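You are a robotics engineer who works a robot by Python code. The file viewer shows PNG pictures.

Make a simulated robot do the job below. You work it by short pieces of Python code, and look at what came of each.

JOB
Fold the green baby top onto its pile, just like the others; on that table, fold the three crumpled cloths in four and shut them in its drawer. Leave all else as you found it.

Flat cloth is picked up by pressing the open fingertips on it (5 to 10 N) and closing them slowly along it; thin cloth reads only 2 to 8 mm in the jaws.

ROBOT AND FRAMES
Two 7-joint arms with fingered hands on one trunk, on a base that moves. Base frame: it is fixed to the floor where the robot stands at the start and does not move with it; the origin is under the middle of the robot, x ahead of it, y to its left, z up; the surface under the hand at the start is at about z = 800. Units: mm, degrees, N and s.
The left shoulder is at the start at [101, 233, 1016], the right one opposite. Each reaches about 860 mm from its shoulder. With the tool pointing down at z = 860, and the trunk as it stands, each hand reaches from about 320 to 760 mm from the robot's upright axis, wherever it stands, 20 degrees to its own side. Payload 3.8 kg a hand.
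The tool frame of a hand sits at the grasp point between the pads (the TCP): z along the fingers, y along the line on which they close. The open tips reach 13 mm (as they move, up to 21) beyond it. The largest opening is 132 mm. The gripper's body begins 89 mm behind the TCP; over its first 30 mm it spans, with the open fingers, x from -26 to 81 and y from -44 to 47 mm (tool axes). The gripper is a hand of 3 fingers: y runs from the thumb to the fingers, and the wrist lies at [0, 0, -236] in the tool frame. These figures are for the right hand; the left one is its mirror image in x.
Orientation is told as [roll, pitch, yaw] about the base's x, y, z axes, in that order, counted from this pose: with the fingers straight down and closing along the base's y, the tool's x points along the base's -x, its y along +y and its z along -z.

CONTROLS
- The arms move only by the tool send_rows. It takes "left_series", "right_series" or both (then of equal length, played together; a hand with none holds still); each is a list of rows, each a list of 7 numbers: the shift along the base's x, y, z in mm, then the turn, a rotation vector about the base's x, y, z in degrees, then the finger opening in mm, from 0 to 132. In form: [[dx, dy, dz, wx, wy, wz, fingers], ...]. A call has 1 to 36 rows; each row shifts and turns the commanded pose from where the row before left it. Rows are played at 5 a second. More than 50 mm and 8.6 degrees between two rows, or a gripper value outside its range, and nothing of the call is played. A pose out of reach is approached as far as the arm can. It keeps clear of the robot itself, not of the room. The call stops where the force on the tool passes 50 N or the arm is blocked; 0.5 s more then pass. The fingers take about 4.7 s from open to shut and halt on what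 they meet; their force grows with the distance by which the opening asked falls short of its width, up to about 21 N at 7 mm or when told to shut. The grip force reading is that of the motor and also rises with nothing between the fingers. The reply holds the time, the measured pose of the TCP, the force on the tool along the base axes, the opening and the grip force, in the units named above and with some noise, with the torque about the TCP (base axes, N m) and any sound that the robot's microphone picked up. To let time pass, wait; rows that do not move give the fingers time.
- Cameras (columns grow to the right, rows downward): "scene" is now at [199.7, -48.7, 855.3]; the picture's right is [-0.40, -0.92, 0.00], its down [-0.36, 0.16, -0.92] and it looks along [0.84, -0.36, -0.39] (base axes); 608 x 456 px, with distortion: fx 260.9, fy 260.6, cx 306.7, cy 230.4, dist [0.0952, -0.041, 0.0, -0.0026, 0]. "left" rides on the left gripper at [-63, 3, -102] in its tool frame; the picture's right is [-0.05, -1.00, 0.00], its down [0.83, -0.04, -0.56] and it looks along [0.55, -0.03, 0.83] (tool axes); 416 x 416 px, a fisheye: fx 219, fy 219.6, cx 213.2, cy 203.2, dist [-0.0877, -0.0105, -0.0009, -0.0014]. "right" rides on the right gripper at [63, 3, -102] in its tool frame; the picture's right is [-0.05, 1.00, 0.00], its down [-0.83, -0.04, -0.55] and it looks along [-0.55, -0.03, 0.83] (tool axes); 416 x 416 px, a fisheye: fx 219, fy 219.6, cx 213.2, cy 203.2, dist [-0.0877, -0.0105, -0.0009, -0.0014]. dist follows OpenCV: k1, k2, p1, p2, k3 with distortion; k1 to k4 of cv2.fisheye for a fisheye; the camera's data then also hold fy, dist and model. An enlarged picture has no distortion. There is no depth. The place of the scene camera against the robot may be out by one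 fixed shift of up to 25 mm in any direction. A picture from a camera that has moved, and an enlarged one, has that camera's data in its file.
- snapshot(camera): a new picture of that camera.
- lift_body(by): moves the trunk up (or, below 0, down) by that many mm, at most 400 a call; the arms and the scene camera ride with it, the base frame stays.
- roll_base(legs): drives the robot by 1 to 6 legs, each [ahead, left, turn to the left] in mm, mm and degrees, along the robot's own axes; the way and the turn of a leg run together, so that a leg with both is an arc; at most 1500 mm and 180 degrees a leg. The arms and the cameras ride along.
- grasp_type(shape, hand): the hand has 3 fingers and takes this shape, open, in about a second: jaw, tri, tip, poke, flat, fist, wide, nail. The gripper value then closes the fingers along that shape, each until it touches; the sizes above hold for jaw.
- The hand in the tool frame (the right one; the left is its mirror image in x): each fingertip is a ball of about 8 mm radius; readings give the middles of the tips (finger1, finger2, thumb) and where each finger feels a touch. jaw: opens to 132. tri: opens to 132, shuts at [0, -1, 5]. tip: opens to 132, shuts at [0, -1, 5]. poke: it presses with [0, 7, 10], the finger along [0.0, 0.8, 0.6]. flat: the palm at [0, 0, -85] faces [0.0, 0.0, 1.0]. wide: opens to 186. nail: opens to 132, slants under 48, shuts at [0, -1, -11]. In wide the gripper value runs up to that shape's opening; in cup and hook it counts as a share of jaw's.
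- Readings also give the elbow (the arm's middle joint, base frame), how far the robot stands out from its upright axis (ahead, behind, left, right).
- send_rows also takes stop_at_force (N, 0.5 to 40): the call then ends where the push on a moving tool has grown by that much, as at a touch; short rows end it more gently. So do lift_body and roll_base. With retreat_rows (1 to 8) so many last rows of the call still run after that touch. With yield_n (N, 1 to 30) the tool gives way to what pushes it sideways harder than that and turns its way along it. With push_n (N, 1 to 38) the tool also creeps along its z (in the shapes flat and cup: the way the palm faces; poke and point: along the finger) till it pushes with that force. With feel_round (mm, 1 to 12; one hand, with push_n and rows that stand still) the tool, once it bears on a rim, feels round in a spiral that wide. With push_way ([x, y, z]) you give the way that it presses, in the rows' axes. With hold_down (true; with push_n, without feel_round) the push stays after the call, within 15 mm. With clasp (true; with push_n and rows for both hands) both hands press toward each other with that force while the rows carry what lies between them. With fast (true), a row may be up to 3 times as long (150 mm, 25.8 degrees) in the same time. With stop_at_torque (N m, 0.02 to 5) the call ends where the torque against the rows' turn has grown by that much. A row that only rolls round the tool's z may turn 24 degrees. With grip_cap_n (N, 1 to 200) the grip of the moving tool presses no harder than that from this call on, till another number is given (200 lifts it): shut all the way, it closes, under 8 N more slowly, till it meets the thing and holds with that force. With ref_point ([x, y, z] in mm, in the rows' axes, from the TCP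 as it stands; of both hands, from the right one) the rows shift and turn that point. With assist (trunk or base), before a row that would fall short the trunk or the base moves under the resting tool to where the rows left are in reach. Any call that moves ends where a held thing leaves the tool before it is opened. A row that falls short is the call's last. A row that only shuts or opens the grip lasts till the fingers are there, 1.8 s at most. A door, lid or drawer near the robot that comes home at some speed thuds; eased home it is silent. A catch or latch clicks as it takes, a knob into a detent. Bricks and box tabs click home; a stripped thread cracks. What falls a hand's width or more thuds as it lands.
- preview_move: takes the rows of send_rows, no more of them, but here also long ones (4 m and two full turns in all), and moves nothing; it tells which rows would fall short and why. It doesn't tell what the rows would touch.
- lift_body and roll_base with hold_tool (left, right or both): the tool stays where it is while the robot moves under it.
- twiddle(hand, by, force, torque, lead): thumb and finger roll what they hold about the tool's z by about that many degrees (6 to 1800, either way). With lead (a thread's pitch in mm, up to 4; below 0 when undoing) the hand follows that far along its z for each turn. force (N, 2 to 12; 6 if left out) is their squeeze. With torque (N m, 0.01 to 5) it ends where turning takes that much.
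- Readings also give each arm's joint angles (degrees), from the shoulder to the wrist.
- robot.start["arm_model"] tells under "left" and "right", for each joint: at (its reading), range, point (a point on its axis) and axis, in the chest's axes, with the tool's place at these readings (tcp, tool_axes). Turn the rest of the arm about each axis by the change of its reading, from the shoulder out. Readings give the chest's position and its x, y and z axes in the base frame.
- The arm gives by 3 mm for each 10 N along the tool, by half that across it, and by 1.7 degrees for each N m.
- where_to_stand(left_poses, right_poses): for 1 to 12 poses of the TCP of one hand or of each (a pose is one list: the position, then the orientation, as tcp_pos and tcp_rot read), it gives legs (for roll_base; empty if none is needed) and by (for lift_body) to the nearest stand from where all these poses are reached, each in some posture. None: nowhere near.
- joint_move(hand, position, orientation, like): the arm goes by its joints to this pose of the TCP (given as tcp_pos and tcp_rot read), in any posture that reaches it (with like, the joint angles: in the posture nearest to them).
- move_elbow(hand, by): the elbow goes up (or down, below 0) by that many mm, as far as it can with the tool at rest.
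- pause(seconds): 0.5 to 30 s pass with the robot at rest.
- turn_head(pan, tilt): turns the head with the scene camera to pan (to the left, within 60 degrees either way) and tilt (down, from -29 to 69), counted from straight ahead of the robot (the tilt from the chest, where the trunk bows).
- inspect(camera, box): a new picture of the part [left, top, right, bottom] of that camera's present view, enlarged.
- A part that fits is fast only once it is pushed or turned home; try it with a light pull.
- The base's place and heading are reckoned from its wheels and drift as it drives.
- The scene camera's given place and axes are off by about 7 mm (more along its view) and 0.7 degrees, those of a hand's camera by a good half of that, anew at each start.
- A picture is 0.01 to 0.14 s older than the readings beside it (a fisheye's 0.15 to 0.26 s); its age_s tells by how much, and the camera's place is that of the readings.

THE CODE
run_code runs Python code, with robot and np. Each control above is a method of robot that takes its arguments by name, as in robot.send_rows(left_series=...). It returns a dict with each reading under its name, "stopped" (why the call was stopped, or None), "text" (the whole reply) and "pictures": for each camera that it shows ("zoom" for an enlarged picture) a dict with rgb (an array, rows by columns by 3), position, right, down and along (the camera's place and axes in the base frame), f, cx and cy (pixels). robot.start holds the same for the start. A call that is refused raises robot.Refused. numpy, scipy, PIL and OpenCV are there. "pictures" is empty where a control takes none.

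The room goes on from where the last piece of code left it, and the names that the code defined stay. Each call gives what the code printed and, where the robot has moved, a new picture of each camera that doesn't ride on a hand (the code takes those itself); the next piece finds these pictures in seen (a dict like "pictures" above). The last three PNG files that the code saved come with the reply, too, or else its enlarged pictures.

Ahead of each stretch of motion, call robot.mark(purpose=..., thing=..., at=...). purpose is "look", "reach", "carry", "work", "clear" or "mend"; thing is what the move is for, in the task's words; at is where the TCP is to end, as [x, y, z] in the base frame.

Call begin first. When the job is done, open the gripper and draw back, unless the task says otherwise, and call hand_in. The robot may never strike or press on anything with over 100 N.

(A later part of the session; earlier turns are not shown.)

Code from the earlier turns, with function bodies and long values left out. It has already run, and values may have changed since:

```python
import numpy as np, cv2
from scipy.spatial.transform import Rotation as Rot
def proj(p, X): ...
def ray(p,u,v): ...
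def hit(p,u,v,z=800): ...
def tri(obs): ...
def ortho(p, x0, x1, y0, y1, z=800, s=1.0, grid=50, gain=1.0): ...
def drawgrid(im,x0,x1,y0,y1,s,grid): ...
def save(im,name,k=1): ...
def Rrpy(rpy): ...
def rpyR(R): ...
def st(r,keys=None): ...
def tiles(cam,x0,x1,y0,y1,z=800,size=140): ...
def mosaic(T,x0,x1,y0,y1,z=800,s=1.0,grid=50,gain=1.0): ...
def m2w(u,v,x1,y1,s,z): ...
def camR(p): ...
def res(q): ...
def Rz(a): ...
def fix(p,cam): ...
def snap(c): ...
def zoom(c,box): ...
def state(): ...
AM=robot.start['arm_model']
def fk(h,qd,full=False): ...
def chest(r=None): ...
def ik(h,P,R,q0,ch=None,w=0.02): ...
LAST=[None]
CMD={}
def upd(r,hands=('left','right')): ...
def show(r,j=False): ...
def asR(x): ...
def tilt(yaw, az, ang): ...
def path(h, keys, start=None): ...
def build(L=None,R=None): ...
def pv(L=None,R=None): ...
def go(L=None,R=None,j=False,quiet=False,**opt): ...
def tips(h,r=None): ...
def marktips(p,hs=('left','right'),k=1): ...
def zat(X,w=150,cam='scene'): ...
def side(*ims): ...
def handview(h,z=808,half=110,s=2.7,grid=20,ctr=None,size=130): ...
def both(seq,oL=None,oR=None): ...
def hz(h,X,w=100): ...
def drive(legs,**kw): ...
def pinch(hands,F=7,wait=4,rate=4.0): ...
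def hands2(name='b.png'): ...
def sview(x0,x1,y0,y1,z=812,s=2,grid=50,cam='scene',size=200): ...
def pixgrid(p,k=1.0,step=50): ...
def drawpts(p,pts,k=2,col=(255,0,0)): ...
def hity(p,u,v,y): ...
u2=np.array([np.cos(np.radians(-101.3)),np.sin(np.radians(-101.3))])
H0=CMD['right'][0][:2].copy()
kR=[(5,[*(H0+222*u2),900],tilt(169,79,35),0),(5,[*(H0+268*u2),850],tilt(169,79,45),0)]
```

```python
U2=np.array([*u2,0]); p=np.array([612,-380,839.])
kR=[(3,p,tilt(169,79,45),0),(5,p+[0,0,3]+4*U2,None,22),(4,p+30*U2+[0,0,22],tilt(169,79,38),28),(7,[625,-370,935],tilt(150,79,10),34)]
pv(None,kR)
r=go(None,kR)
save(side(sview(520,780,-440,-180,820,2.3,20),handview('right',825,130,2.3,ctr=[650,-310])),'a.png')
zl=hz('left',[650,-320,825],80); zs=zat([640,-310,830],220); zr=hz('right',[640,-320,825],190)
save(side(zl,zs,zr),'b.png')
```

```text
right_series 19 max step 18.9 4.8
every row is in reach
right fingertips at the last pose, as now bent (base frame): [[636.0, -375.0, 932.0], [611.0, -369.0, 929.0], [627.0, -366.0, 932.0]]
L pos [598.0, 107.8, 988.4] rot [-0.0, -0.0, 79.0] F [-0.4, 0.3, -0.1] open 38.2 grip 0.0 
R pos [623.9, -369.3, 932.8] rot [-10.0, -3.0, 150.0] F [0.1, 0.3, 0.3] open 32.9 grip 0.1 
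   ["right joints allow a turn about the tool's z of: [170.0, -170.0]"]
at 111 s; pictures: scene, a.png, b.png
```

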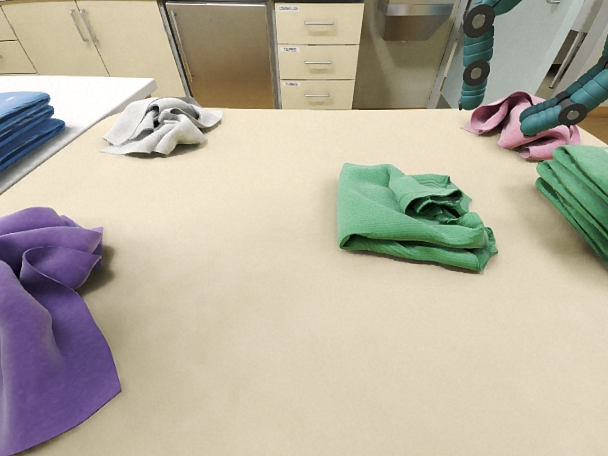

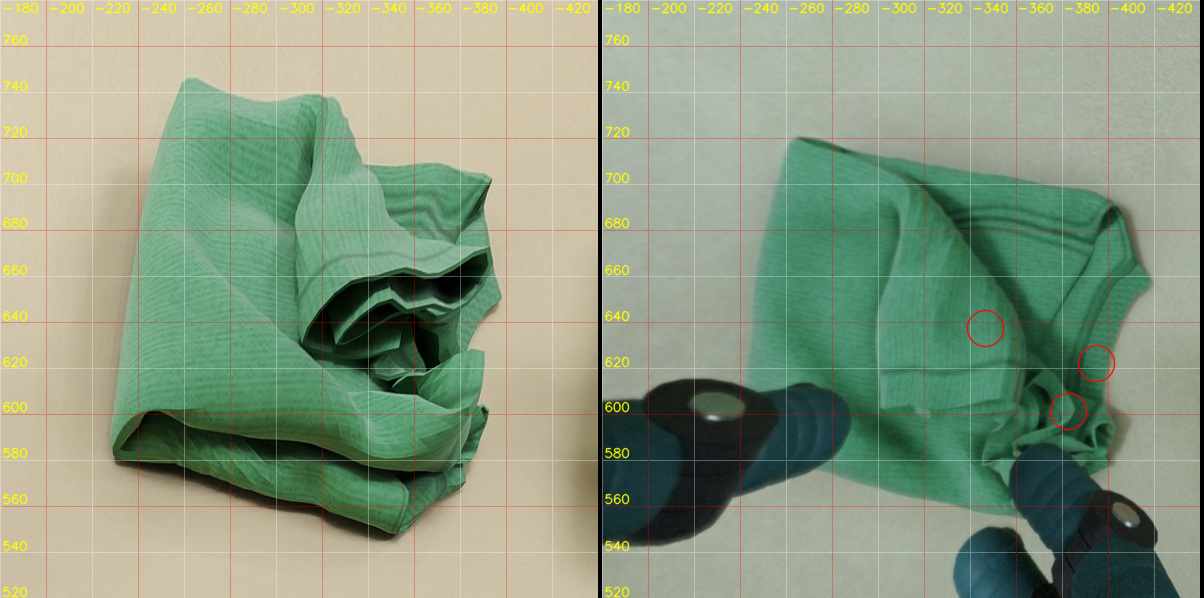

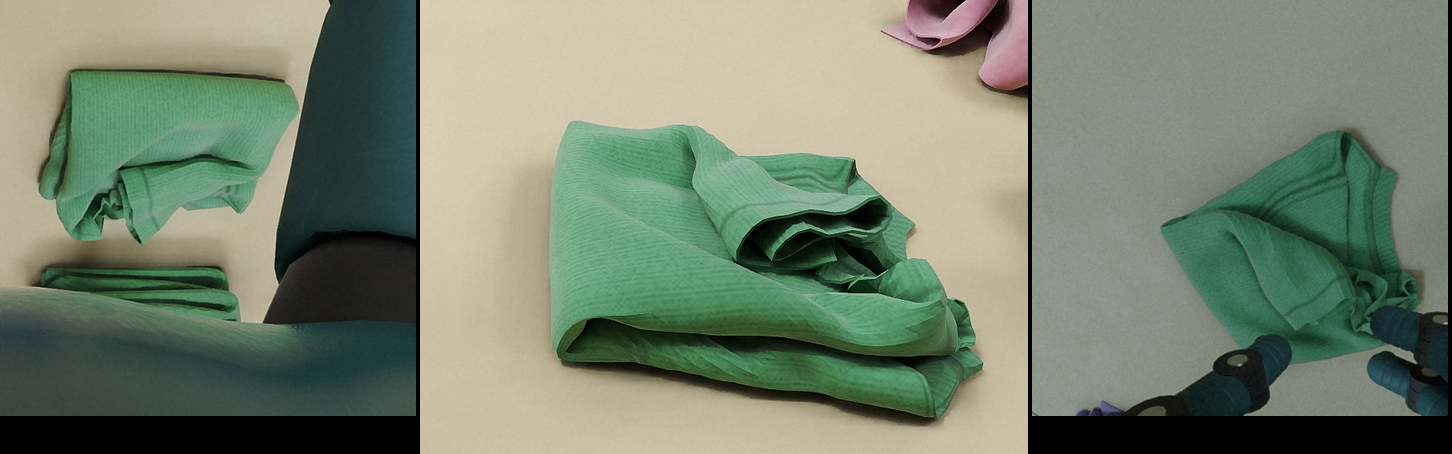

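```python
print(tri([(zs,318,252),(zl,124,170)]), tri([(zs,465,200),(zl,142,243)]), tri([(zs,143,345),(zl,71,72)]), tri([(zs,148,122),(zl,296,92)]))
zr0=hz('right',[625,-320,832],110)
robot.mark(purpose='mend',thing='green baby top (dog-eared hem corner)',at=[620,-312,842])
Rg=tilt(180,-90,18)
kR=[(7,[620,-304,880],Rg,30)]
pv(None,kR); r=go(None,kR,j=True)
zr1=hz('right',[622,-315,832],130); zs1=zat([622,-315,845],170)
save(side(pixgrid(zr0,1.4),pixgrid(zr1,1.4)),'a.png'); save(side(marktips(zs1,['right']),handview('right',835,70,3.2,size=150)),'b.png')
```

```text
(array([ 613.64346171, -300.60247744,  836.42872118]), [2.9, 2.9]) (array([ 619.32971097, -353.65595284,  856.06391842]), [1.4, 1.4]) (array([ 589.20653141, -230.53507718,  811.81635146]), [5.2, 5.2]) (array([ 725.57869256, -252.96566409,  825.31476039]), [5.6, 5.6])
right_series 7 max step 15.3 5.9
every row is in reach
right fingertips at the last pose, as now bent (base frame): [[632.0, -329.0, 880.0], [608.0, -329.0, 879.0], [620.0, -280.0, 865.0]]
L pos [598.0, 107.7, 988.7] rot [-0.0, -0.0, 79.0] F [-0.4, 0.4, -0.1] open 38.2 grip 0.0 q [78, 88, -68, 117, -82, 84, 40]
R pos [619.8, -303.5, 877.6] rot [18.0, -0.0, 180.0] F [0.2, -0.3, 0.2] open 29.8 grip 0.0 q [89, 31, -85, 91, -98, 94, -15]
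   ["right joints allow a turn about the tool's z of: [190.0, -150.0]"]
at 113 s; pictures: scene, a.png, b.png
```

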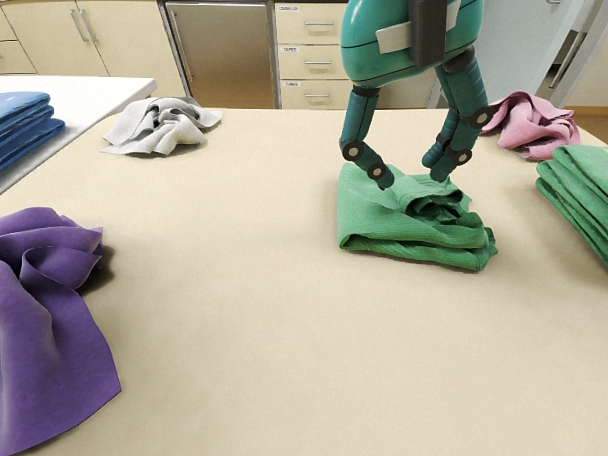

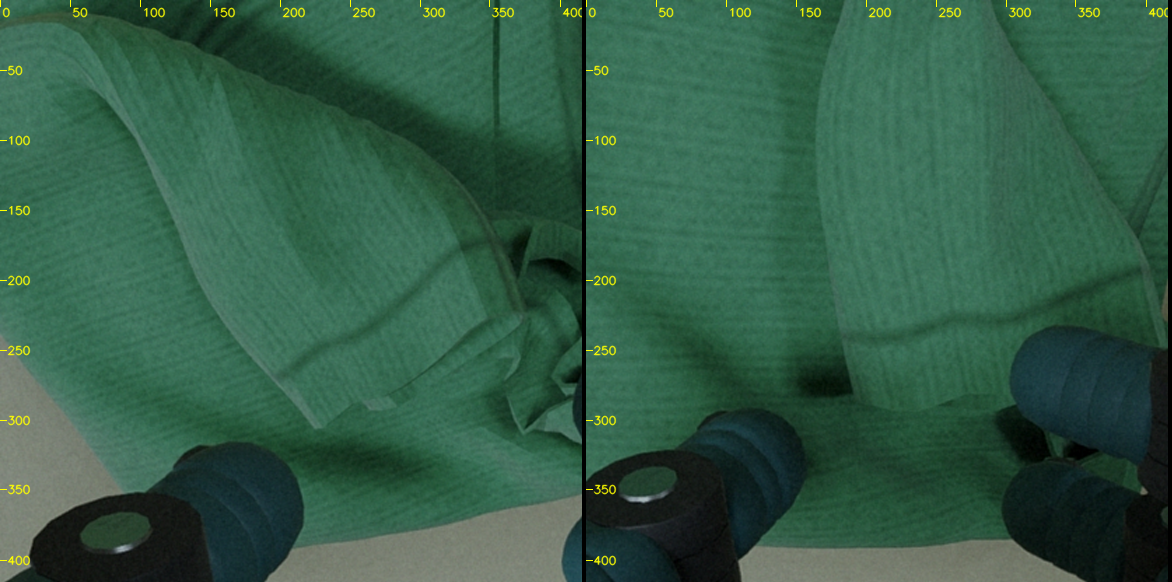

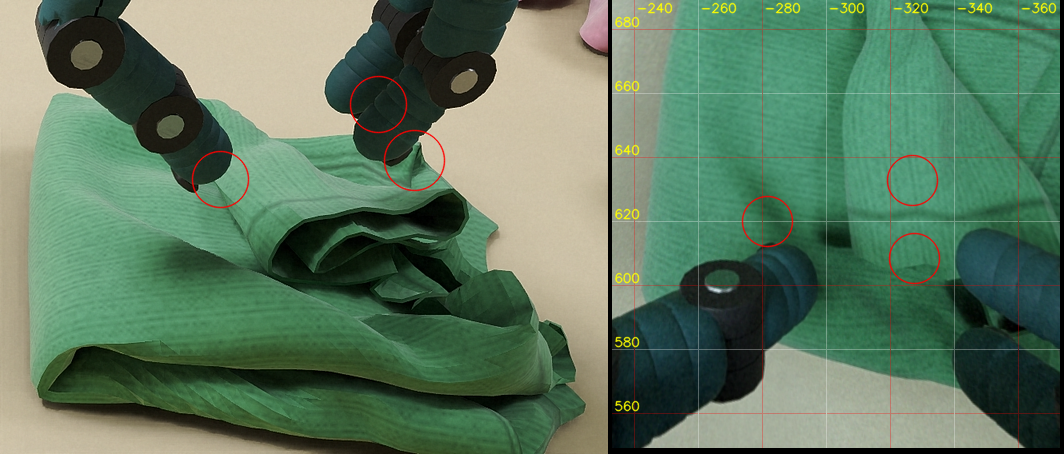

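```python
print(tri([(zr0,226,305),(zr1,192,291)]), tri([(zr0,198,269),(zr1,183,242)]), tri([(zr0,372,223),(zr1,412,250)]))
Rg=tilt(180,-90,8)
r=go(None,[(6,[627,-315,838],Rg,30)])
save(side(zat([625,-315,840],120),hz('right',[625,-315,835],170)),'a.png'); print(tips('right').round(1))
```

```text
(array([ 607.18518077, -308.07808769,  834.91327279]), [1.0, 1.0]) (array([ 621.39255491, -307.14667315,  833.78842361]), [0.6, 0.6]) (array([ 612.69329469, -366.98407508,  847.10350861]), [1.1, 1.1])
L pos [597.9, 107.6, 988.7] rot [-0.0, -0.0, 79.0] F [-0.3, 0.4, -0.1] open 38.2 grip 0.1 
R pos [626.2, -314.6, 834.8] rot [8.0, -0.0, 180.0] F [0.2, 0.1, 0.7] open 29.6 grip 0.0 
   ["right joints allow a turn about the tool's z of: [200.0, -150.0]"]
[[ 639.1 -338.3  833.7]
 [ 614.7 -338.3  831.2]
 [ 626.1 -291.1  827.2]]
at 115 s; pictures: scene, a.png
```

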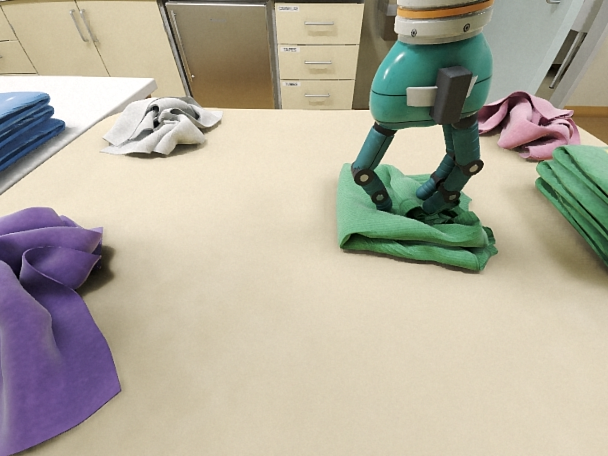

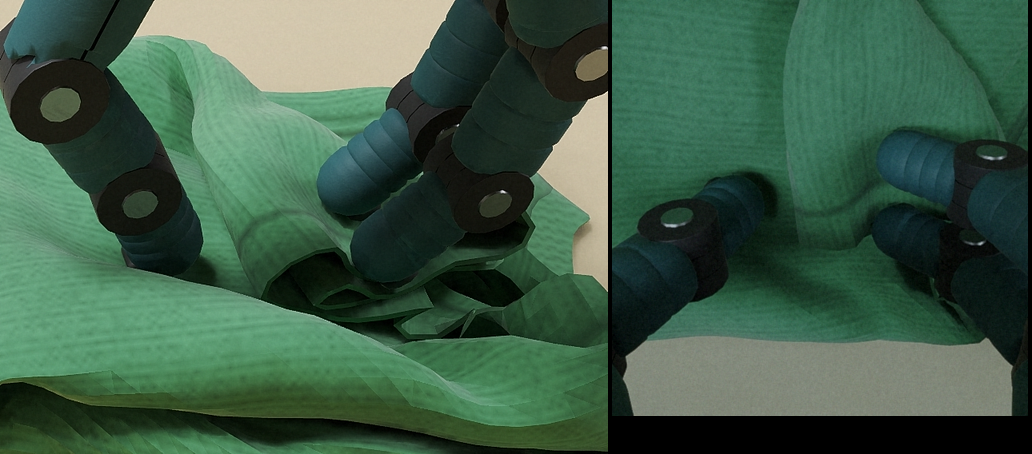

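```python
p=CMD['right'][0].copy()
r=go(None,[(7,p+[0,2,1],None,0),(2,None,None,0)])
za=zat([625,-315,840],120)
r=go(None,[(5,[634,-328,876],tilt(200,-90,4),0)])
save(side(za,zat([635,-325,855],180)),'a.png'); save(side(hz('right',[635,-325,850],220),hz('left',[640,-320,845],80)),'b.png',1.3)
```

```text
L pos [597.9, 107.7, 988.7] rot [-0.0, -0.0, 79.0] F [-0.3, 0.3, -0.3] open 38.2 grip 0.1 
R pos [626.3, -313.0, 836.0] rot [8.0, -0.0, 180.0] F [0.4, 0.1, 0.5] open 6.3 grip 20.6 
   ["right joints allow a turn about the tool's z of: [200.0, -150.0]"]
L pos [597.9, 107.8, 988.6] rot [-0.0, -0.0, 79.0] F [-0.3, 0.4, -0.1] open 38.2 grip 0.0 
R pos [633.3, -327.3, 873.2] rot [4.0, -2.0, -160.0] F [0.6, -0.1, 0.2] open 6.1 grip 21.2 
   ["right joints allow a turn about the tool's z of: [220.0, -130.0]"]
at 119 s; pictures: scene, a.png, b.png
```

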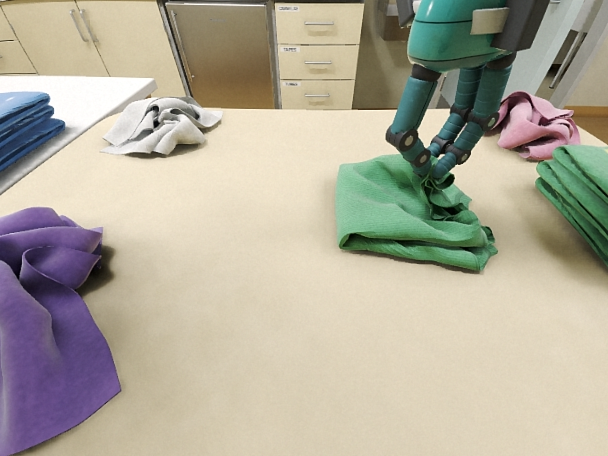

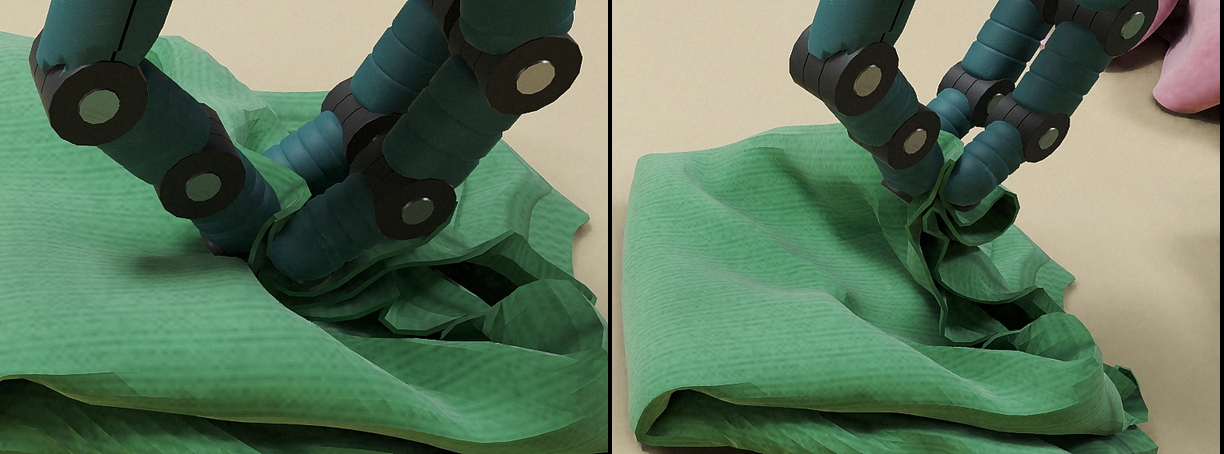

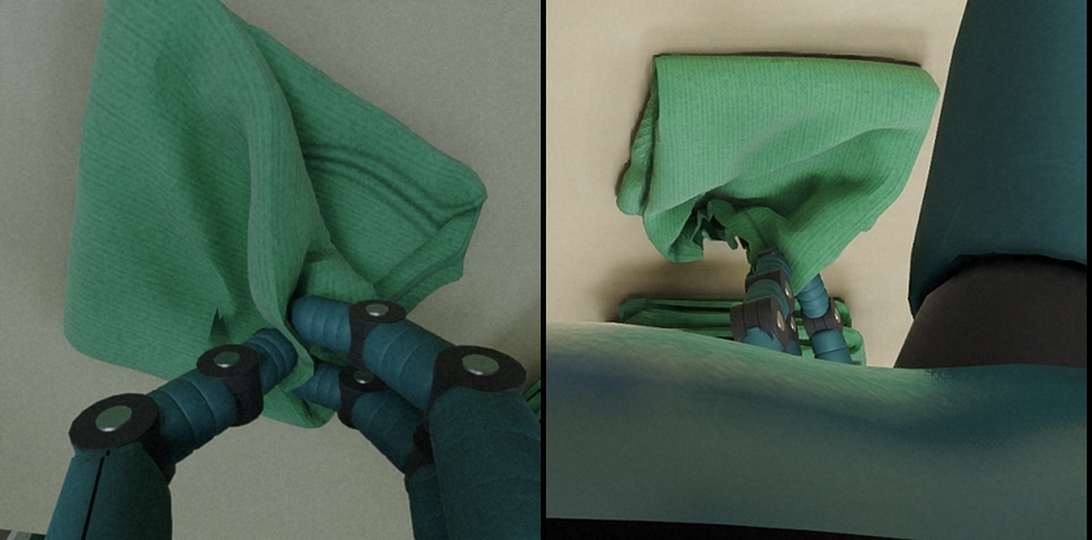

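```python
kR=[(5,[658,-358,876],tilt(232,169,8),0),(6,[686,-384,843],tilt(259,169,20),0)]
pv(None,kR); r=go(None,kR,j=True)
save(side(sview(520,780,-440,-180,822,2.3,20),zat([640,-330,835],220)),'a.png'); save(side(hz('right',[640,-360,830],240),hz('left',[640,-330,835],80)),'b.png',1.3)
```

```text
right_series 11 max step 10.2 6.7
every row is in reach
right fingertips at the last pose, as now bent (base frame): [[694.0, -373.0, 834.0], [687.0, -396.0, 835.0], [680.0, -383.0, 841.0]]
L pos [597.9, 107.7, 988.7] rot [-0.0, -0.0, 79.0] F [-0.4, 0.4, 0.0] open 38.2 grip 0.1 q [78, 88, -68, 117, -82, 84, 40]
R pos [685.9, -384.1, 839.7] rot [-20.0, -0.0, -101.0] F [0.1, 0.3, 0.0] open 6.1 grip 21.0 q [80, 33, -77, 52, -80, 92, -139]
   ["right joints allow a turn about the tool's z of: [310.0, -30.0]"]
at 122 s; pictures: scene, a.png, b.png
```

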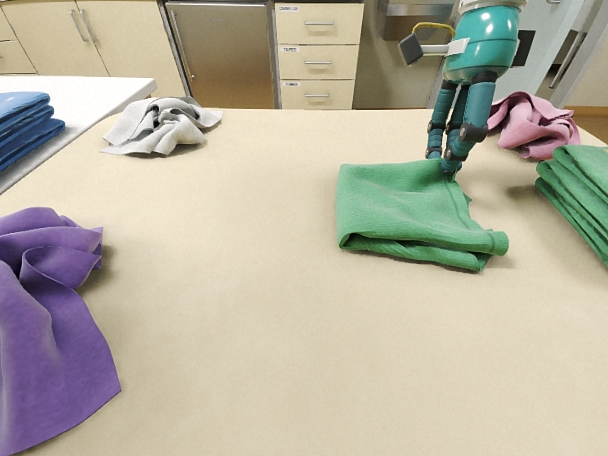

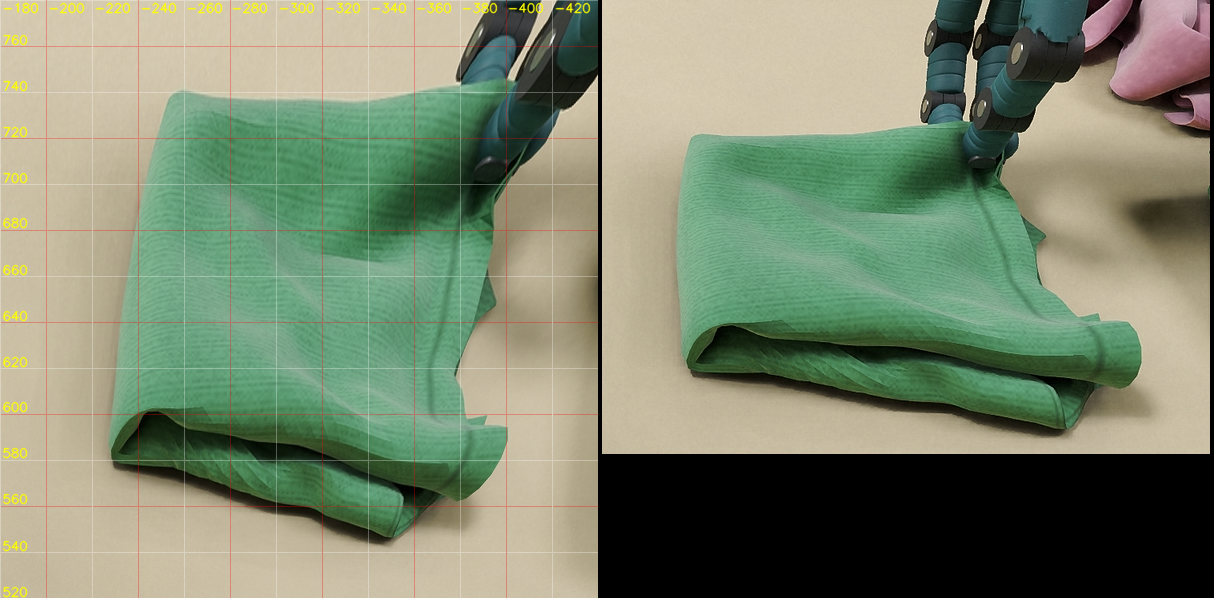

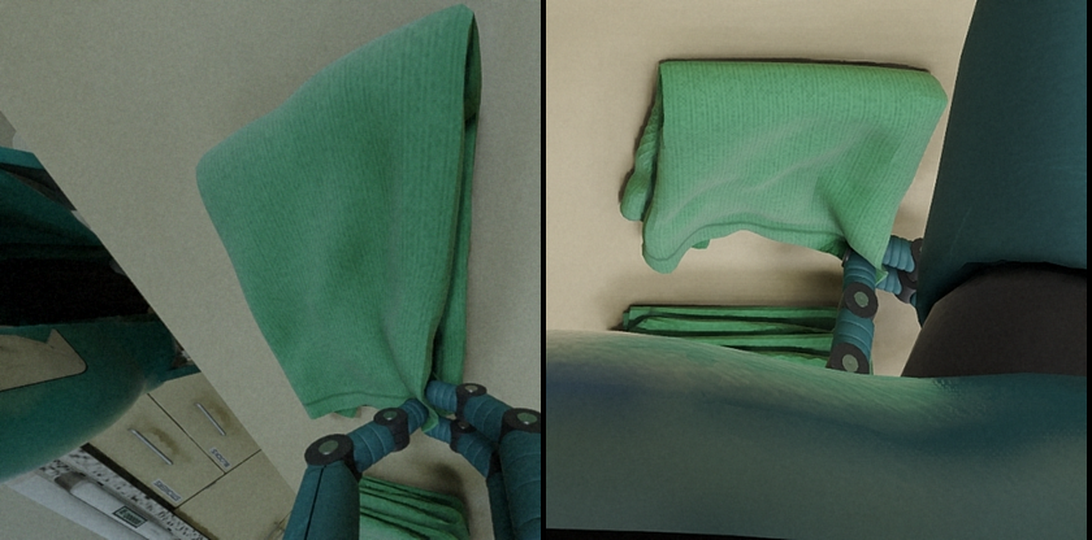

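```python
p=CMD['right'][0].copy()
robot.mark(purpose='clear',thing='green baby top (folded)',at=[690,-390,900])
kR=[(2,p+[3,0,-3],None,4),(4,p+[8,-1,-1],None,22),(5,p+[14,-6,48],tilt(250,169,8),30)]
r=go(None,kR)
save(side(sview(520,780,-440,-180,822,2.3,20),handview('right',822,130,2.3,ctr=[650,-310])),'a.png')
def Rax(az,ang):  # fingers lean by ang toward azimuth az
    return Rot.from_rotvec(np.array([np.sin(np.radians(az)),-np.cos(np.radians(az)),0])*np.radians(ang)).as_matrix()
for az in (0,90): print((Rax(az,20)@np.array([0,0,-1.])).round(2))
A0=-10.
RL=Rax(A0-90,18)@Rax(A0+180,12)@asR(A0); RR=Rax(A0-90,18)@Rax(A0,12)@asR(A0)
print(RL[:,2].round(2),RR[:,2].round(2),RL[:,0].round(2))
qq=np.array(LAST[0]['left_joint angles']); print(ik('left',[694,-258,825],RL,qq))
qq=np.array([60,15,-45,78,-131,103,150.]); print(ik('right',[608,-250,825],RR,qq)); qq=np.array([90,30,-85,90,-98,90,150.]); print(ik('right',[608,-250,825],RR,qq))
```

```text
L pos [597.9, 107.7, 988.5] rot [-0.0, -0.0, 79.0] F [-0.3, 0.3, -0.3] open 38.2 grip 0.0 
R pos [699.6, -388.6, 887.7] rot [-8.0, -1.0, -110.0] F [0.6, -0.2, 0.3] open 28.9 grip 0.1 
   ["right joints allow a turn about the tool's z of: [290.0, -50.0]"]
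[ 0.34  0.   -0.94]
[ 0.    0.34 -0.94]
[-0.26 -0.26 -0.93] [ 0.15 -0.33 -0.93] [-0.95  0.23  0.2 ]
(array([ 79.96890679,  15.51869817, -69.91794264,  44.52002885,
       -81.95209848,  79.59991372, -58.32555814]), 0.05788670028503739, array([ 5.36277241e+02, -5.59937531e-01,  1.10355292e+03]))
(array([  64.87005569,   15.32241754,  -63.27629803,   89.03825128,
       -135.72889033,  112.        ,  169.        ]), 5.367708220193708, array([ 475.33413962, -454.81982936, 1027.01965138]))
(array([  64.8724835 ,   15.3228624 ,  -63.27818481,   89.03743555,
       -135.72539102,  112.        ,  169.        ]), 5.367716374591522, array([ 475.34117633, -454.81855439, 1027.03142057]))
at 125 s; pictures: scene, a.png
```

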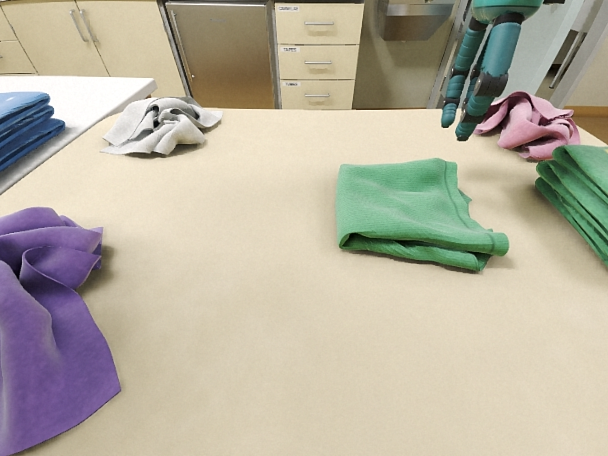

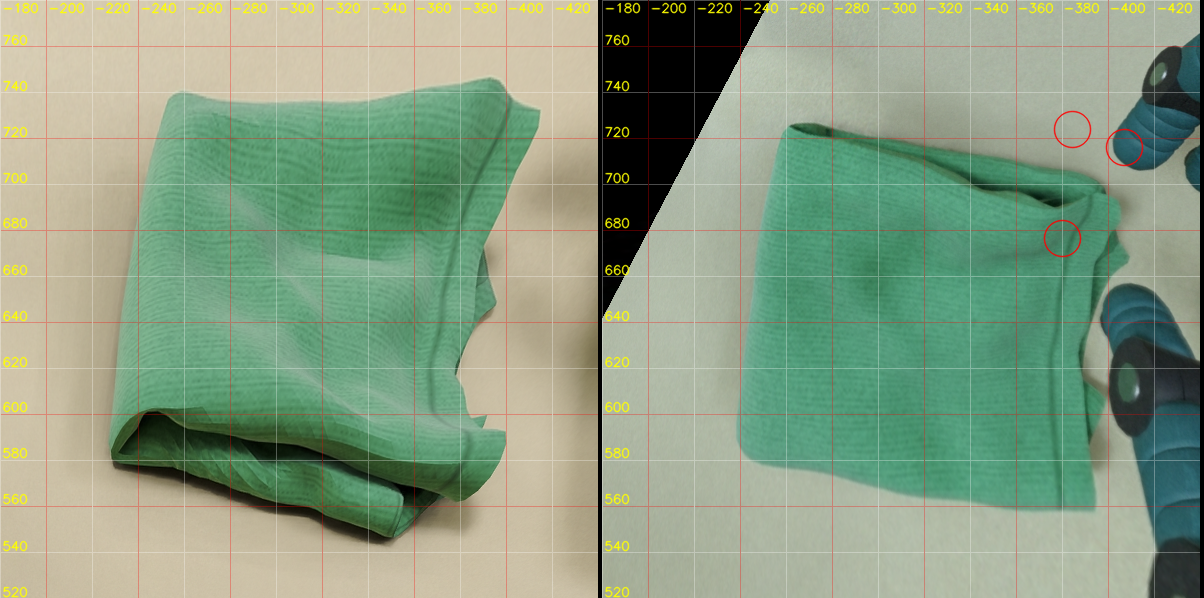

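```python
def margin(h,qq):
    rg=np.array(AM[h]['range']); return np.minimum(qq-rg[:,0],rg[:,1]-qq)
for yaw in (-10,0):
  for t1 in (0,8,14):
    for t2 in (8,14):
        RR=Rax(A0-90,t1)@Rax(A0,t2)@asR(yaw)
        qq,e,el=ik('right',[608,-250,825],RR,np.array([85,25,-75,90,-115,95,150.])); print(yaw,t1,t2,np.round(qq),round(e,1),np.round(el))
```

```text
-10 0 8 [  58.   24.  -55.  100. -131.  101.  169.] 0.0 [ 455. -514. 1011.]
-10 0 14 [  54.   23.  -54.  104. -141.  103.  169.] 0.0 [ 441. -511.  992.]
-10 8 8 [  61.   20.  -58.   94. -132.  107.  169.] 0.0 [ 466. -485. 1017.]
-10 8 14 [  58.   19.  -57.   99. -141.  109.  169.] 0.0 [ 455. -485. 1001.]
-10 14 8 [  64.   17.  -60.   90. -133.  111.  169.] 0.0 [ 473. -464. 1024.]
-10 14 14 [  61.   16.  -60.   94. -140.  112.  169.] 1.5 [ 464. -467. 1011.]
0 0 8 [  71.   31.  -72.  100. -118.   87.  168.] 0.0 [ 487. -529. 1081.]
0 0 14 [  65.   29.  -67.  104. -130.   93.  169.] 0.0 [ 473. -529. 1049.]
0 8 8 [  75.   26.  -75.   95. -117.   93.  169.] 0.0 [ 498. -498. 1090.]
0 8 14 [  69.   25.  -70.   99. -128.   99.  169.] 0.0 [ 485. -499. 1058.]
0 14 8 [  77.   22.  -77.   90. -116.   97.  168.] 0.0 [ 504. -473. 1094.]
0 14 14 [  72.   21.  -73.   95. -127.  103.  169.] 0.0 [ 493. -476. 1067.]
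at 125 s; pictures: none, as the robot has not moved
```

```python
RL=Rax(A0-90,14)@Rax(A0+180,13)@asR(A0); RR=Rax(A0-90,12)@Rax(A0,11)@asR(6)
FL=np.array([694,-257.]); FR=np.array([610,-252.])
print(ik('right',[*FR,825],RR,np.array([85,25,-75,90,-115,95,150.])))
robot.mark(purpose='reach',thing='folded green baby top (its fold)',at=[*FL,825])
kL=[(8,[650,20,965],55,36),(9,[700,-170,925],Rax(A0+180,13)@asR(10),36),(6,[FL[0]+6,FL[1]+8,868],RL,36)]
kR=[(8,[650,-380,915],165,36),(9,[605,-310,905],Rax(A0,6)@asR(65),36),(6,[FR[0]-6,FR[1]+8,868],RR,36)]
pv(kL,kR)
```

```text
(array([  76.88332931,   24.17477847,  -78.13646341,   93.90409133,
       -118.27764892,   95.34509044,  164.6200548 ]), 0.0027545051299510677, array([ 503.15483388, -483.86920651, 1096.29902461]))
left_series 23 max step 25.3 5.2
right_series 23 max step 14.6 11.1
every row is in reach
left fingertips at the last pose, as now bent (base frame): [[713.0, -228.0, 857.0], [690.0, -223.0, 863.0], [692.0, -280.0, 876.0]]
right fingertips at the last pose, as now bent (base frame): [[590.0, -224.0, 853.0], [614.0, -221.0, 856.0], [607.0, -268.0, 867.0]]
at 125 s; pictures: scene
```

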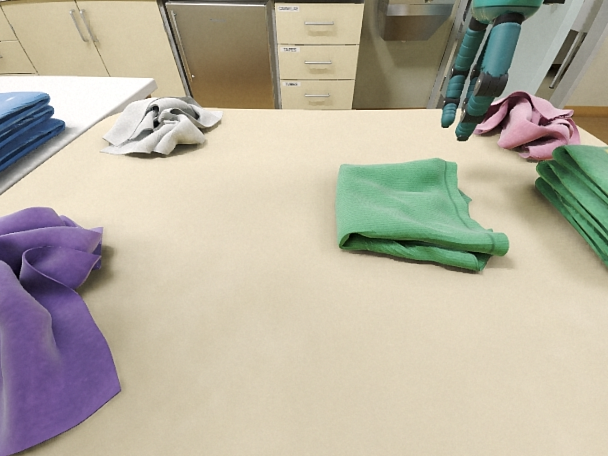

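```python
kL=[(10,[650,20,965],55,36),(12,[700,-170,925],Rax(A0+180,13)@asR(10),36),(8,[FL[0]+6,FL[1]+8,868],RL,36)]
kR=[(10,[650,-380,915],168,36),(12,[605,-310,905],Rax(A0,6)@asR(68),36),(8,[FR[0]-6,FR[1]+8,868],RR,36)]
pv(kL,kR); r=go(kL,kR,j=True)
save(side(handview('left',820,90,3.2,size=150),handview('right',820,90,3.2,size=150)),'a.png')
```

```text
left_series 30 max step 18.9 3.9
right_series 30 max step 11.0 8.3
every row is in reach
left fingertips at the last pose, as now bent (base frame): [[713.0, -228.0, 857.0], [690.0, -223.0, 863.0], [692.0, -280.0, 876.0]]
right fingertips at the last pose, as now bent (base frame): [[590.0, -224.0, 852.0], [614.0, -221.0, 855.0], [607.0, -268.0, 867.0]]
L pos [698.1, -250.8, 872.1] rot [-14.0, 12.0, -13.0] F [-0.7, 0.0, -0.2] open 35.7 grip 0.1 q [84, 17, -69, 47, -83, 86, -54]
R pos [604.6, -243.8, 864.2] rot [-15.0, -8.0, 8.0] F [0.2, 0.0, 0.4] open 34.0 grip 0.1 q [83, 25, -79, 97, -112, 96, 168]
   ["left joints allow a turn about the tool's z of: [110.0, -230.0]", "right joints allow a turn about the tool's z of: [10.0, -340.0]"]
at 131 s; pictures: scene, a.png
```

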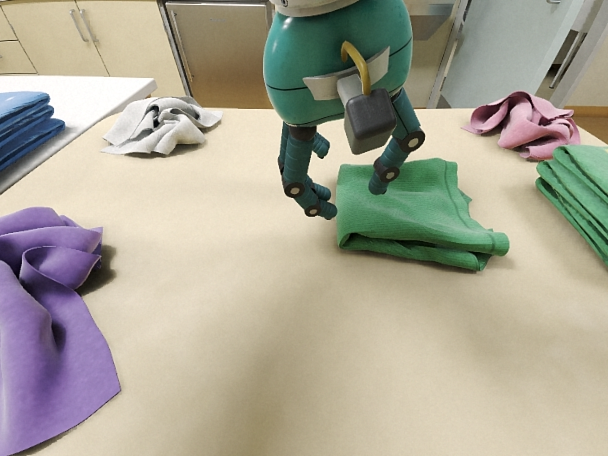

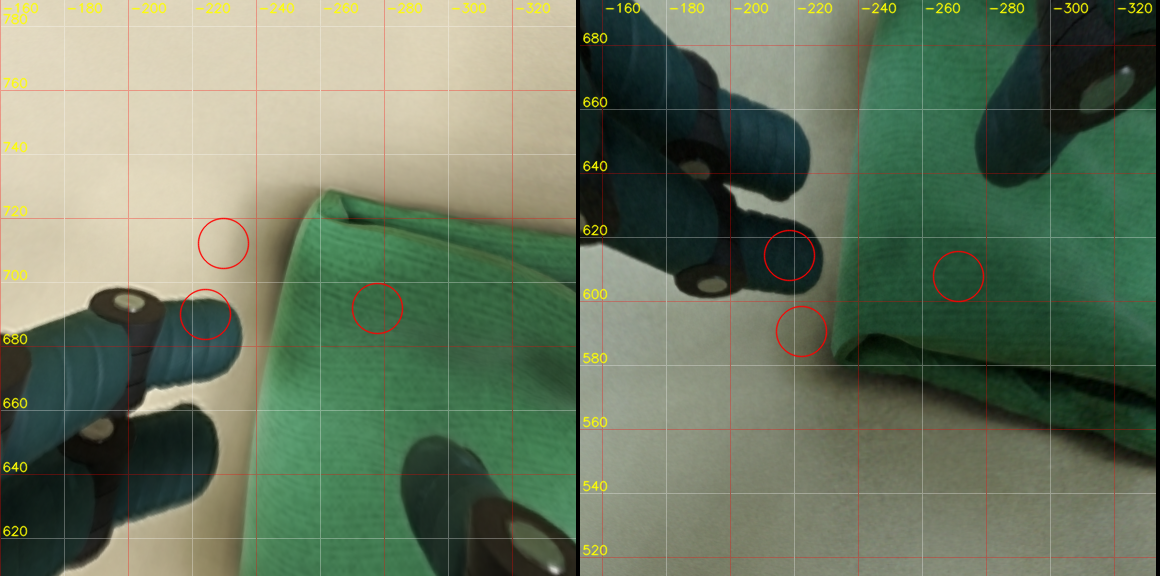

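```python
FL=np.array([695,-260.]); FR=np.array([611,-246.])
r=go([(6,[*FL,825],None,36)],[(6,[*FR,826],None,36)]); print(tips('left').round(0),tips('right').round(0))
robot.mark(purpose='work',thing='folded green baby top (grip its fold)',at=[*FL,821])
r=go([(9,[*FL,821],None,0),(2,None,None,0)],[(9,[*FR,821],None,0),(2,None,None,0)],stop_at_force=15)
hands2()
```

```text
L pos [693.2, -262.3, 829.8] rot [-14.0, 12.0, -13.0] F [-0.7, 0.3, -0.1] open 35.7 grip 0.0 
R pos [611.0, -245.2, 822.8] rot [-15.0, -8.0, 8.0] F [0.0, -0.1, 0.4] open 34.0 grip 0.1 
   ["left joints allow a turn about the tool's z of: [110.0, -230.0]", "right joints allow a turn about the tool's z of: [20.0, -340.0]"]
[[ 707. -241.  815.]
 [ 685. -236.  821.]
 [ 687. -289.  832.]] [[ 597. -224.  809.]
 [ 620. -220.  812.]
 [ 614. -273.  826.]]
L pos [693.1, -262.4, 826.0] rot [-14.0, 12.0, -13.0] F [-1.0, 0.0, 1.1] open 10.3 grip 21.0 
R pos [611.3, -245.9, 818.0] rot [-15.0, -8.0, 8.0] F [0.8, -0.1, 3.0] open 12.5 grip 20.6 
   ["left joints allow a turn about the tool's z of: [110.0, -230.0]", "right joints allow a turn about the tool's z of: [20.0, -340.0]"]
at 135 s; pictures: scene, b.png
```

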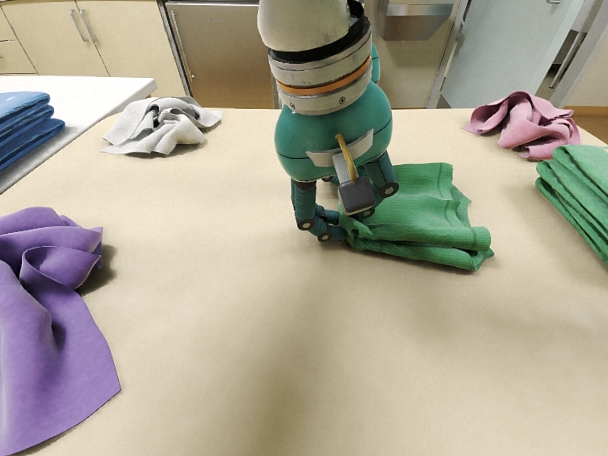

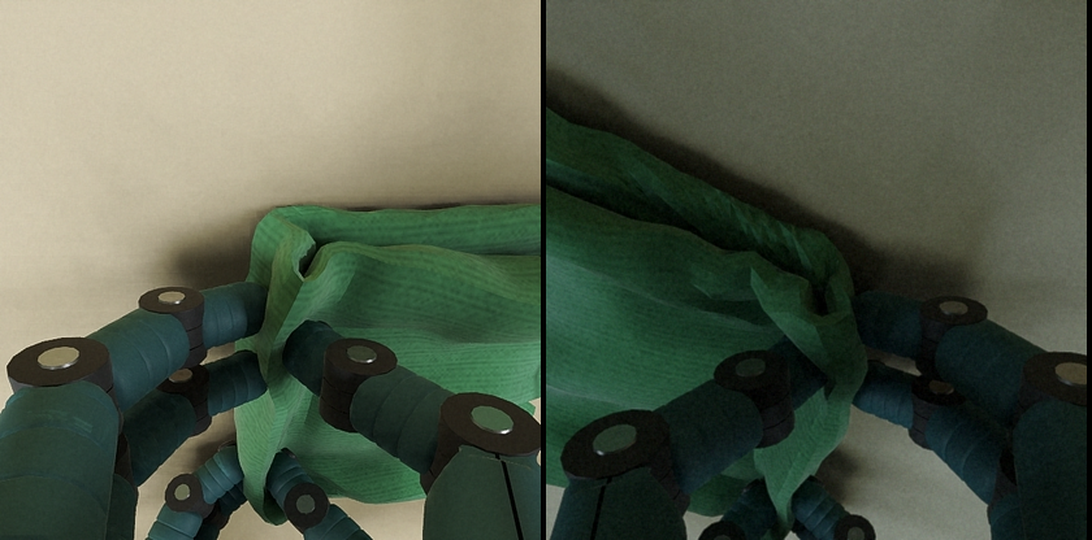

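```python
def go(L=None,R=None,j=False,quiet=False,**opt):
    kw,end,n=build(L,R); m=int(np.ceil(n/36)); sz=int(np.ceil(n/m))
    for i in range(0,n,sz):
        r=robot.send_rows(**{k:v[i:i+sz] for k,v in kw.items()},**opt)
        short='out of reach' in r['text']
        if r['stopped'] or short: break
    upd(r,list(end))
    for h in end:
        if r['stopped'] or short: CMD[h][2]=0 if (end[h][2]==0 and r[h+'_finger_force']>10) else r[h+'_opening']
        else: CMD[h][2]=end[h][2]
    if not quiet or short or r['stopped']: show(r,j)
    return r
def show(r,j=False):
    if r.get('stopped'): print('STOPPED:',r['stopped'])
    for h in ('left','right'):
        print(h[0].upper(),'pos',np.round(r[h+'_tcp_pos'],1).tolist(),'rot',np.round(r[h+'_tcp_rot'],0).tolist(),'F',np.round(r[h+'_wrist_force'],1).tolist(),'open',r[h+'_opening'],'grip',r[h+'_finger_force'],('q '+str(np.round(r[h+'_joint angles']).astype(int).tolist())) if j else '')
    known=('clock','left_','right_','trunk','robot x','stands','chest','head pan','left joints allow','right joints allow')
    ex=[l for l in r['text'].split('\n') if l and (not l.startswith(known) or 'touch' in l)]
    if ex: print('  ',ex)
upd(LAST[0])
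def pair(seq,half):
    kL=[];kR=[]
    for n,C,yaw,lean,twist,o in seq:
        e=np.array([np.cos(np.radians(yaw)),np.sin(np.radians(yaw)),0]); C=np.array(C,float)
        kL.append((n,C+half*e,Rax(yaw-90,lean)@Rax(yaw+180,13)@asR(yaw),o))
        kR.append((n,C-half*e,Rax(yaw-90,lean)@Rax(yaw,12)@asR(yaw+twist),o))
    return kL,kR
HALF=np.linalg.norm(CMD['left'][0]-CMD['right'][0])/2; print(HALF)
seq=[(5,[648,-272,885],-4,8,12,0),(7,[630,-300,985],25,0,5,0),(12,[553,-268,1045],91,0,0,0)]
robot.mark(purpose='carry',thing='folded green baby top',at=[482,-552,975])
pv(*pair(seq,HALF))
```

```text
41.915062924919994
left_series 24 max step 16.8 5.5
right_series 24 max step 19.0 5.1
every row is in reach
left fingertips at the last pose, as now bent (base frame): [[542.0, -215.0, 1037.0], [544.0, -238.0, 1043.0], [562.0, -226.0, 1042.0]]
right fingertips at the last pose, as now bent (base frame): [[542.0, -321.0, 1039.0], [543.0, -297.0, 1044.0], [562.0, -309.0, 1043.0]]
at 135 s; pictures: scene
```

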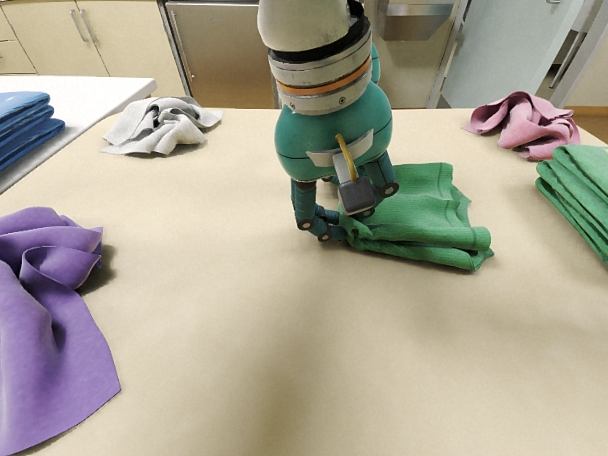

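```python
seq=[(5,[648,-272,885],-6,8,13,0),(6,[634,-298,975],8,2,8,0),(4,[612,-298,1015],35,0,3,0),(4,[582,-284,1036],63,0,0,0),(5,[553,-268,1045],91,0,0,0)]
r=go(*pair(seq,HALF),j=True)
save(side(snap('left'),snap('right')),'b.png',1.4)
```

```text
L pos [552.2, -225.5, 1043.8] rot [-0.0, 13.0, 91.0] F [-0.3, -0.9, -0.6] open 7.8 grip 21.1 q [96, 45, -66, 113, -81, 82, 95]
R pos [553.1, -309.1, 1044.4] rot [0.0, -12.0, 91.0] F [0.3, 1.3, -0.3] open 9.9 grip 21.3 q [85, 57, -55, 118, -79, 90, 75]
at 142 s; pictures: scene, b.png
```

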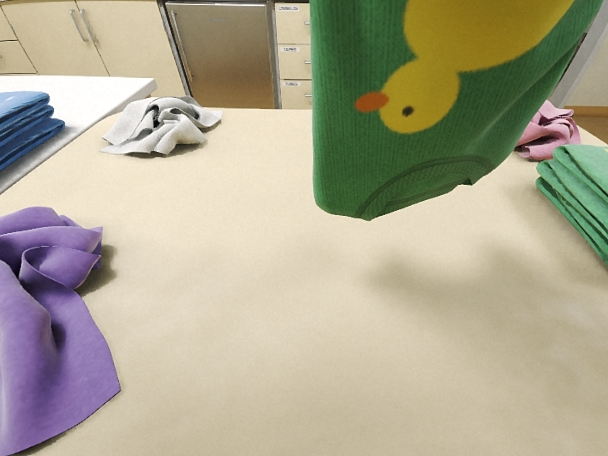

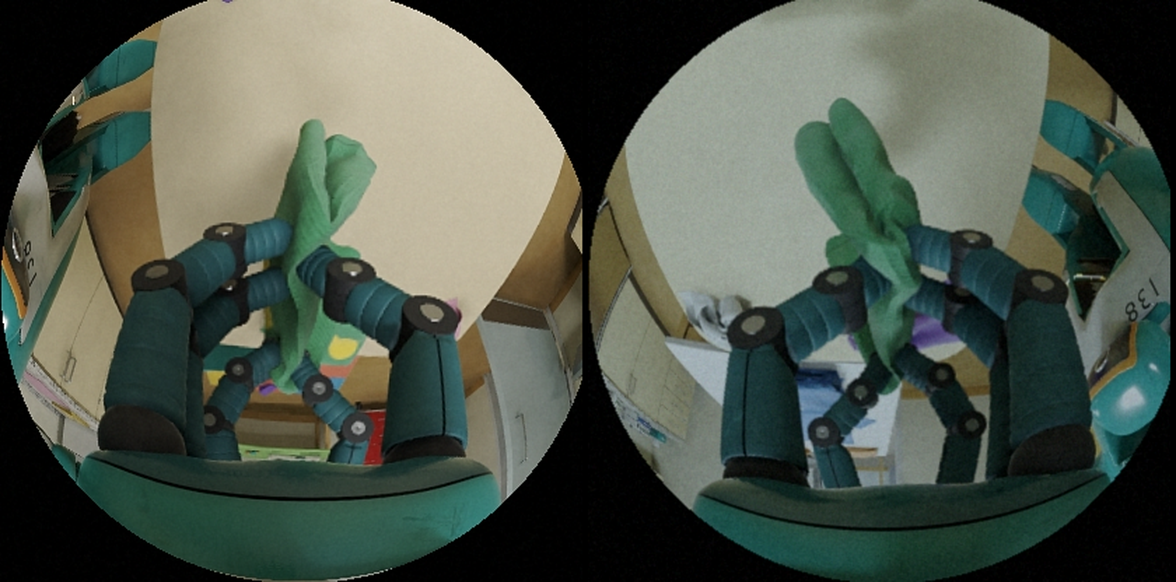

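```python
def legto(x,y,hd):
    bx,by,bh=LAST[0]['robot x, y, heading']; dh=(hd-bh+180)%360-180
    d=Rz(-(bh+dh/2))@np.array([x-bx,y-by,0.]); a=np.radians(dh); k=1 if abs(a)<1e-3 else (a/2)/np.sin(a/2)
    return [round(float(d[0]*k),1),round(float(d[1]*k),1),round(float(dh),1)]
r=drive([legto(130,-450,-8)])
save(side(sview(460,780,-720,-420,860,2,20),handview('left',860,150,2,ctr=[610,-560])),'a.png')
save(side(snap('left'),snap('right')),'b.png',1.4)
```

```text
L pos [487.8, -510.2, 1043.7] rot [-0.0, 13.0, 86.0] F [-0.6, -0.7, -0.4] open 7.8 grip 20.9 
R pos [482.1, -593.5, 1044.2] rot [0.0, -12.0, 87.0] F [0.5, 1.2, -0.1] open 9.9 grip 20.2 
base [132.0, -452.4, -8.0] [430.0, 280.0, 400.0, 490.0]
at 160 s; pictures: scene, a.png, b.png
```

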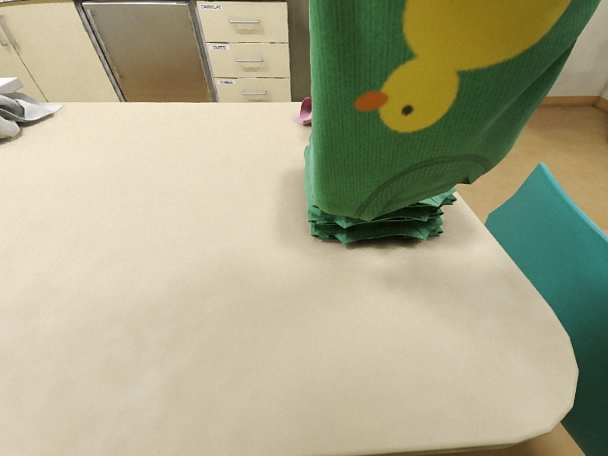

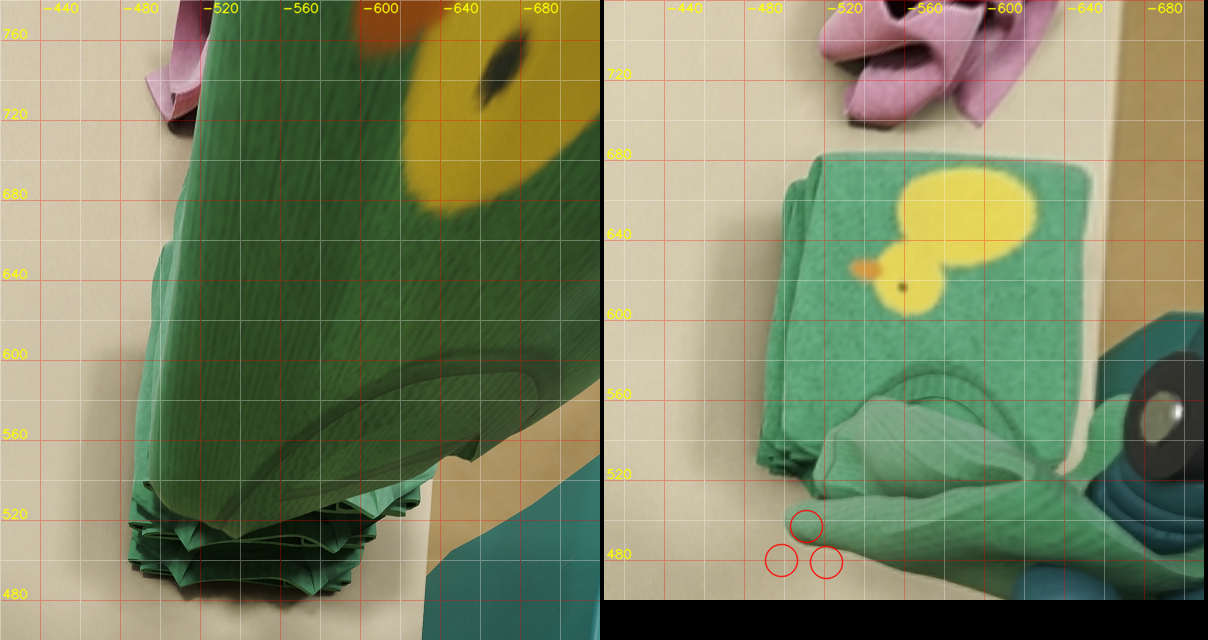

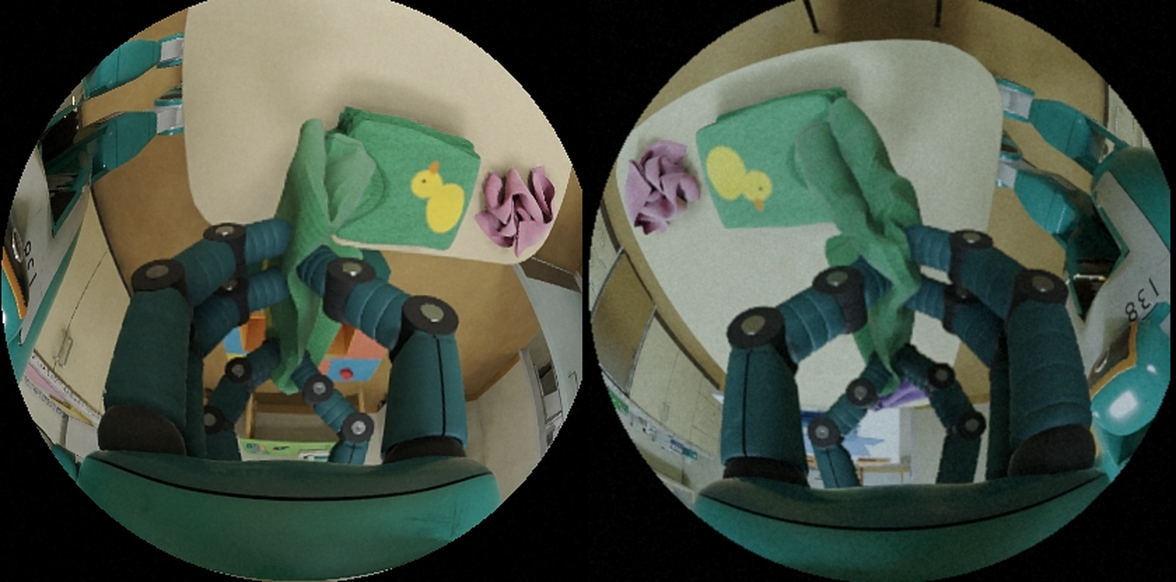

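```python
zl=hz('left',[540,-555,890],120); zr=hz('right',[540,-555,890],120)
save(side(pixgrid(zl,1.5),pixgrid(zr,1.5)),'a.png')
save(side(handview('left',862,120,2.5,ctr=[580,-560]),handview('right',862,120,2.5,ctr=[580,-560])),'b.png')
```

```text
at 162 s; pictures: a.png, b.png
```

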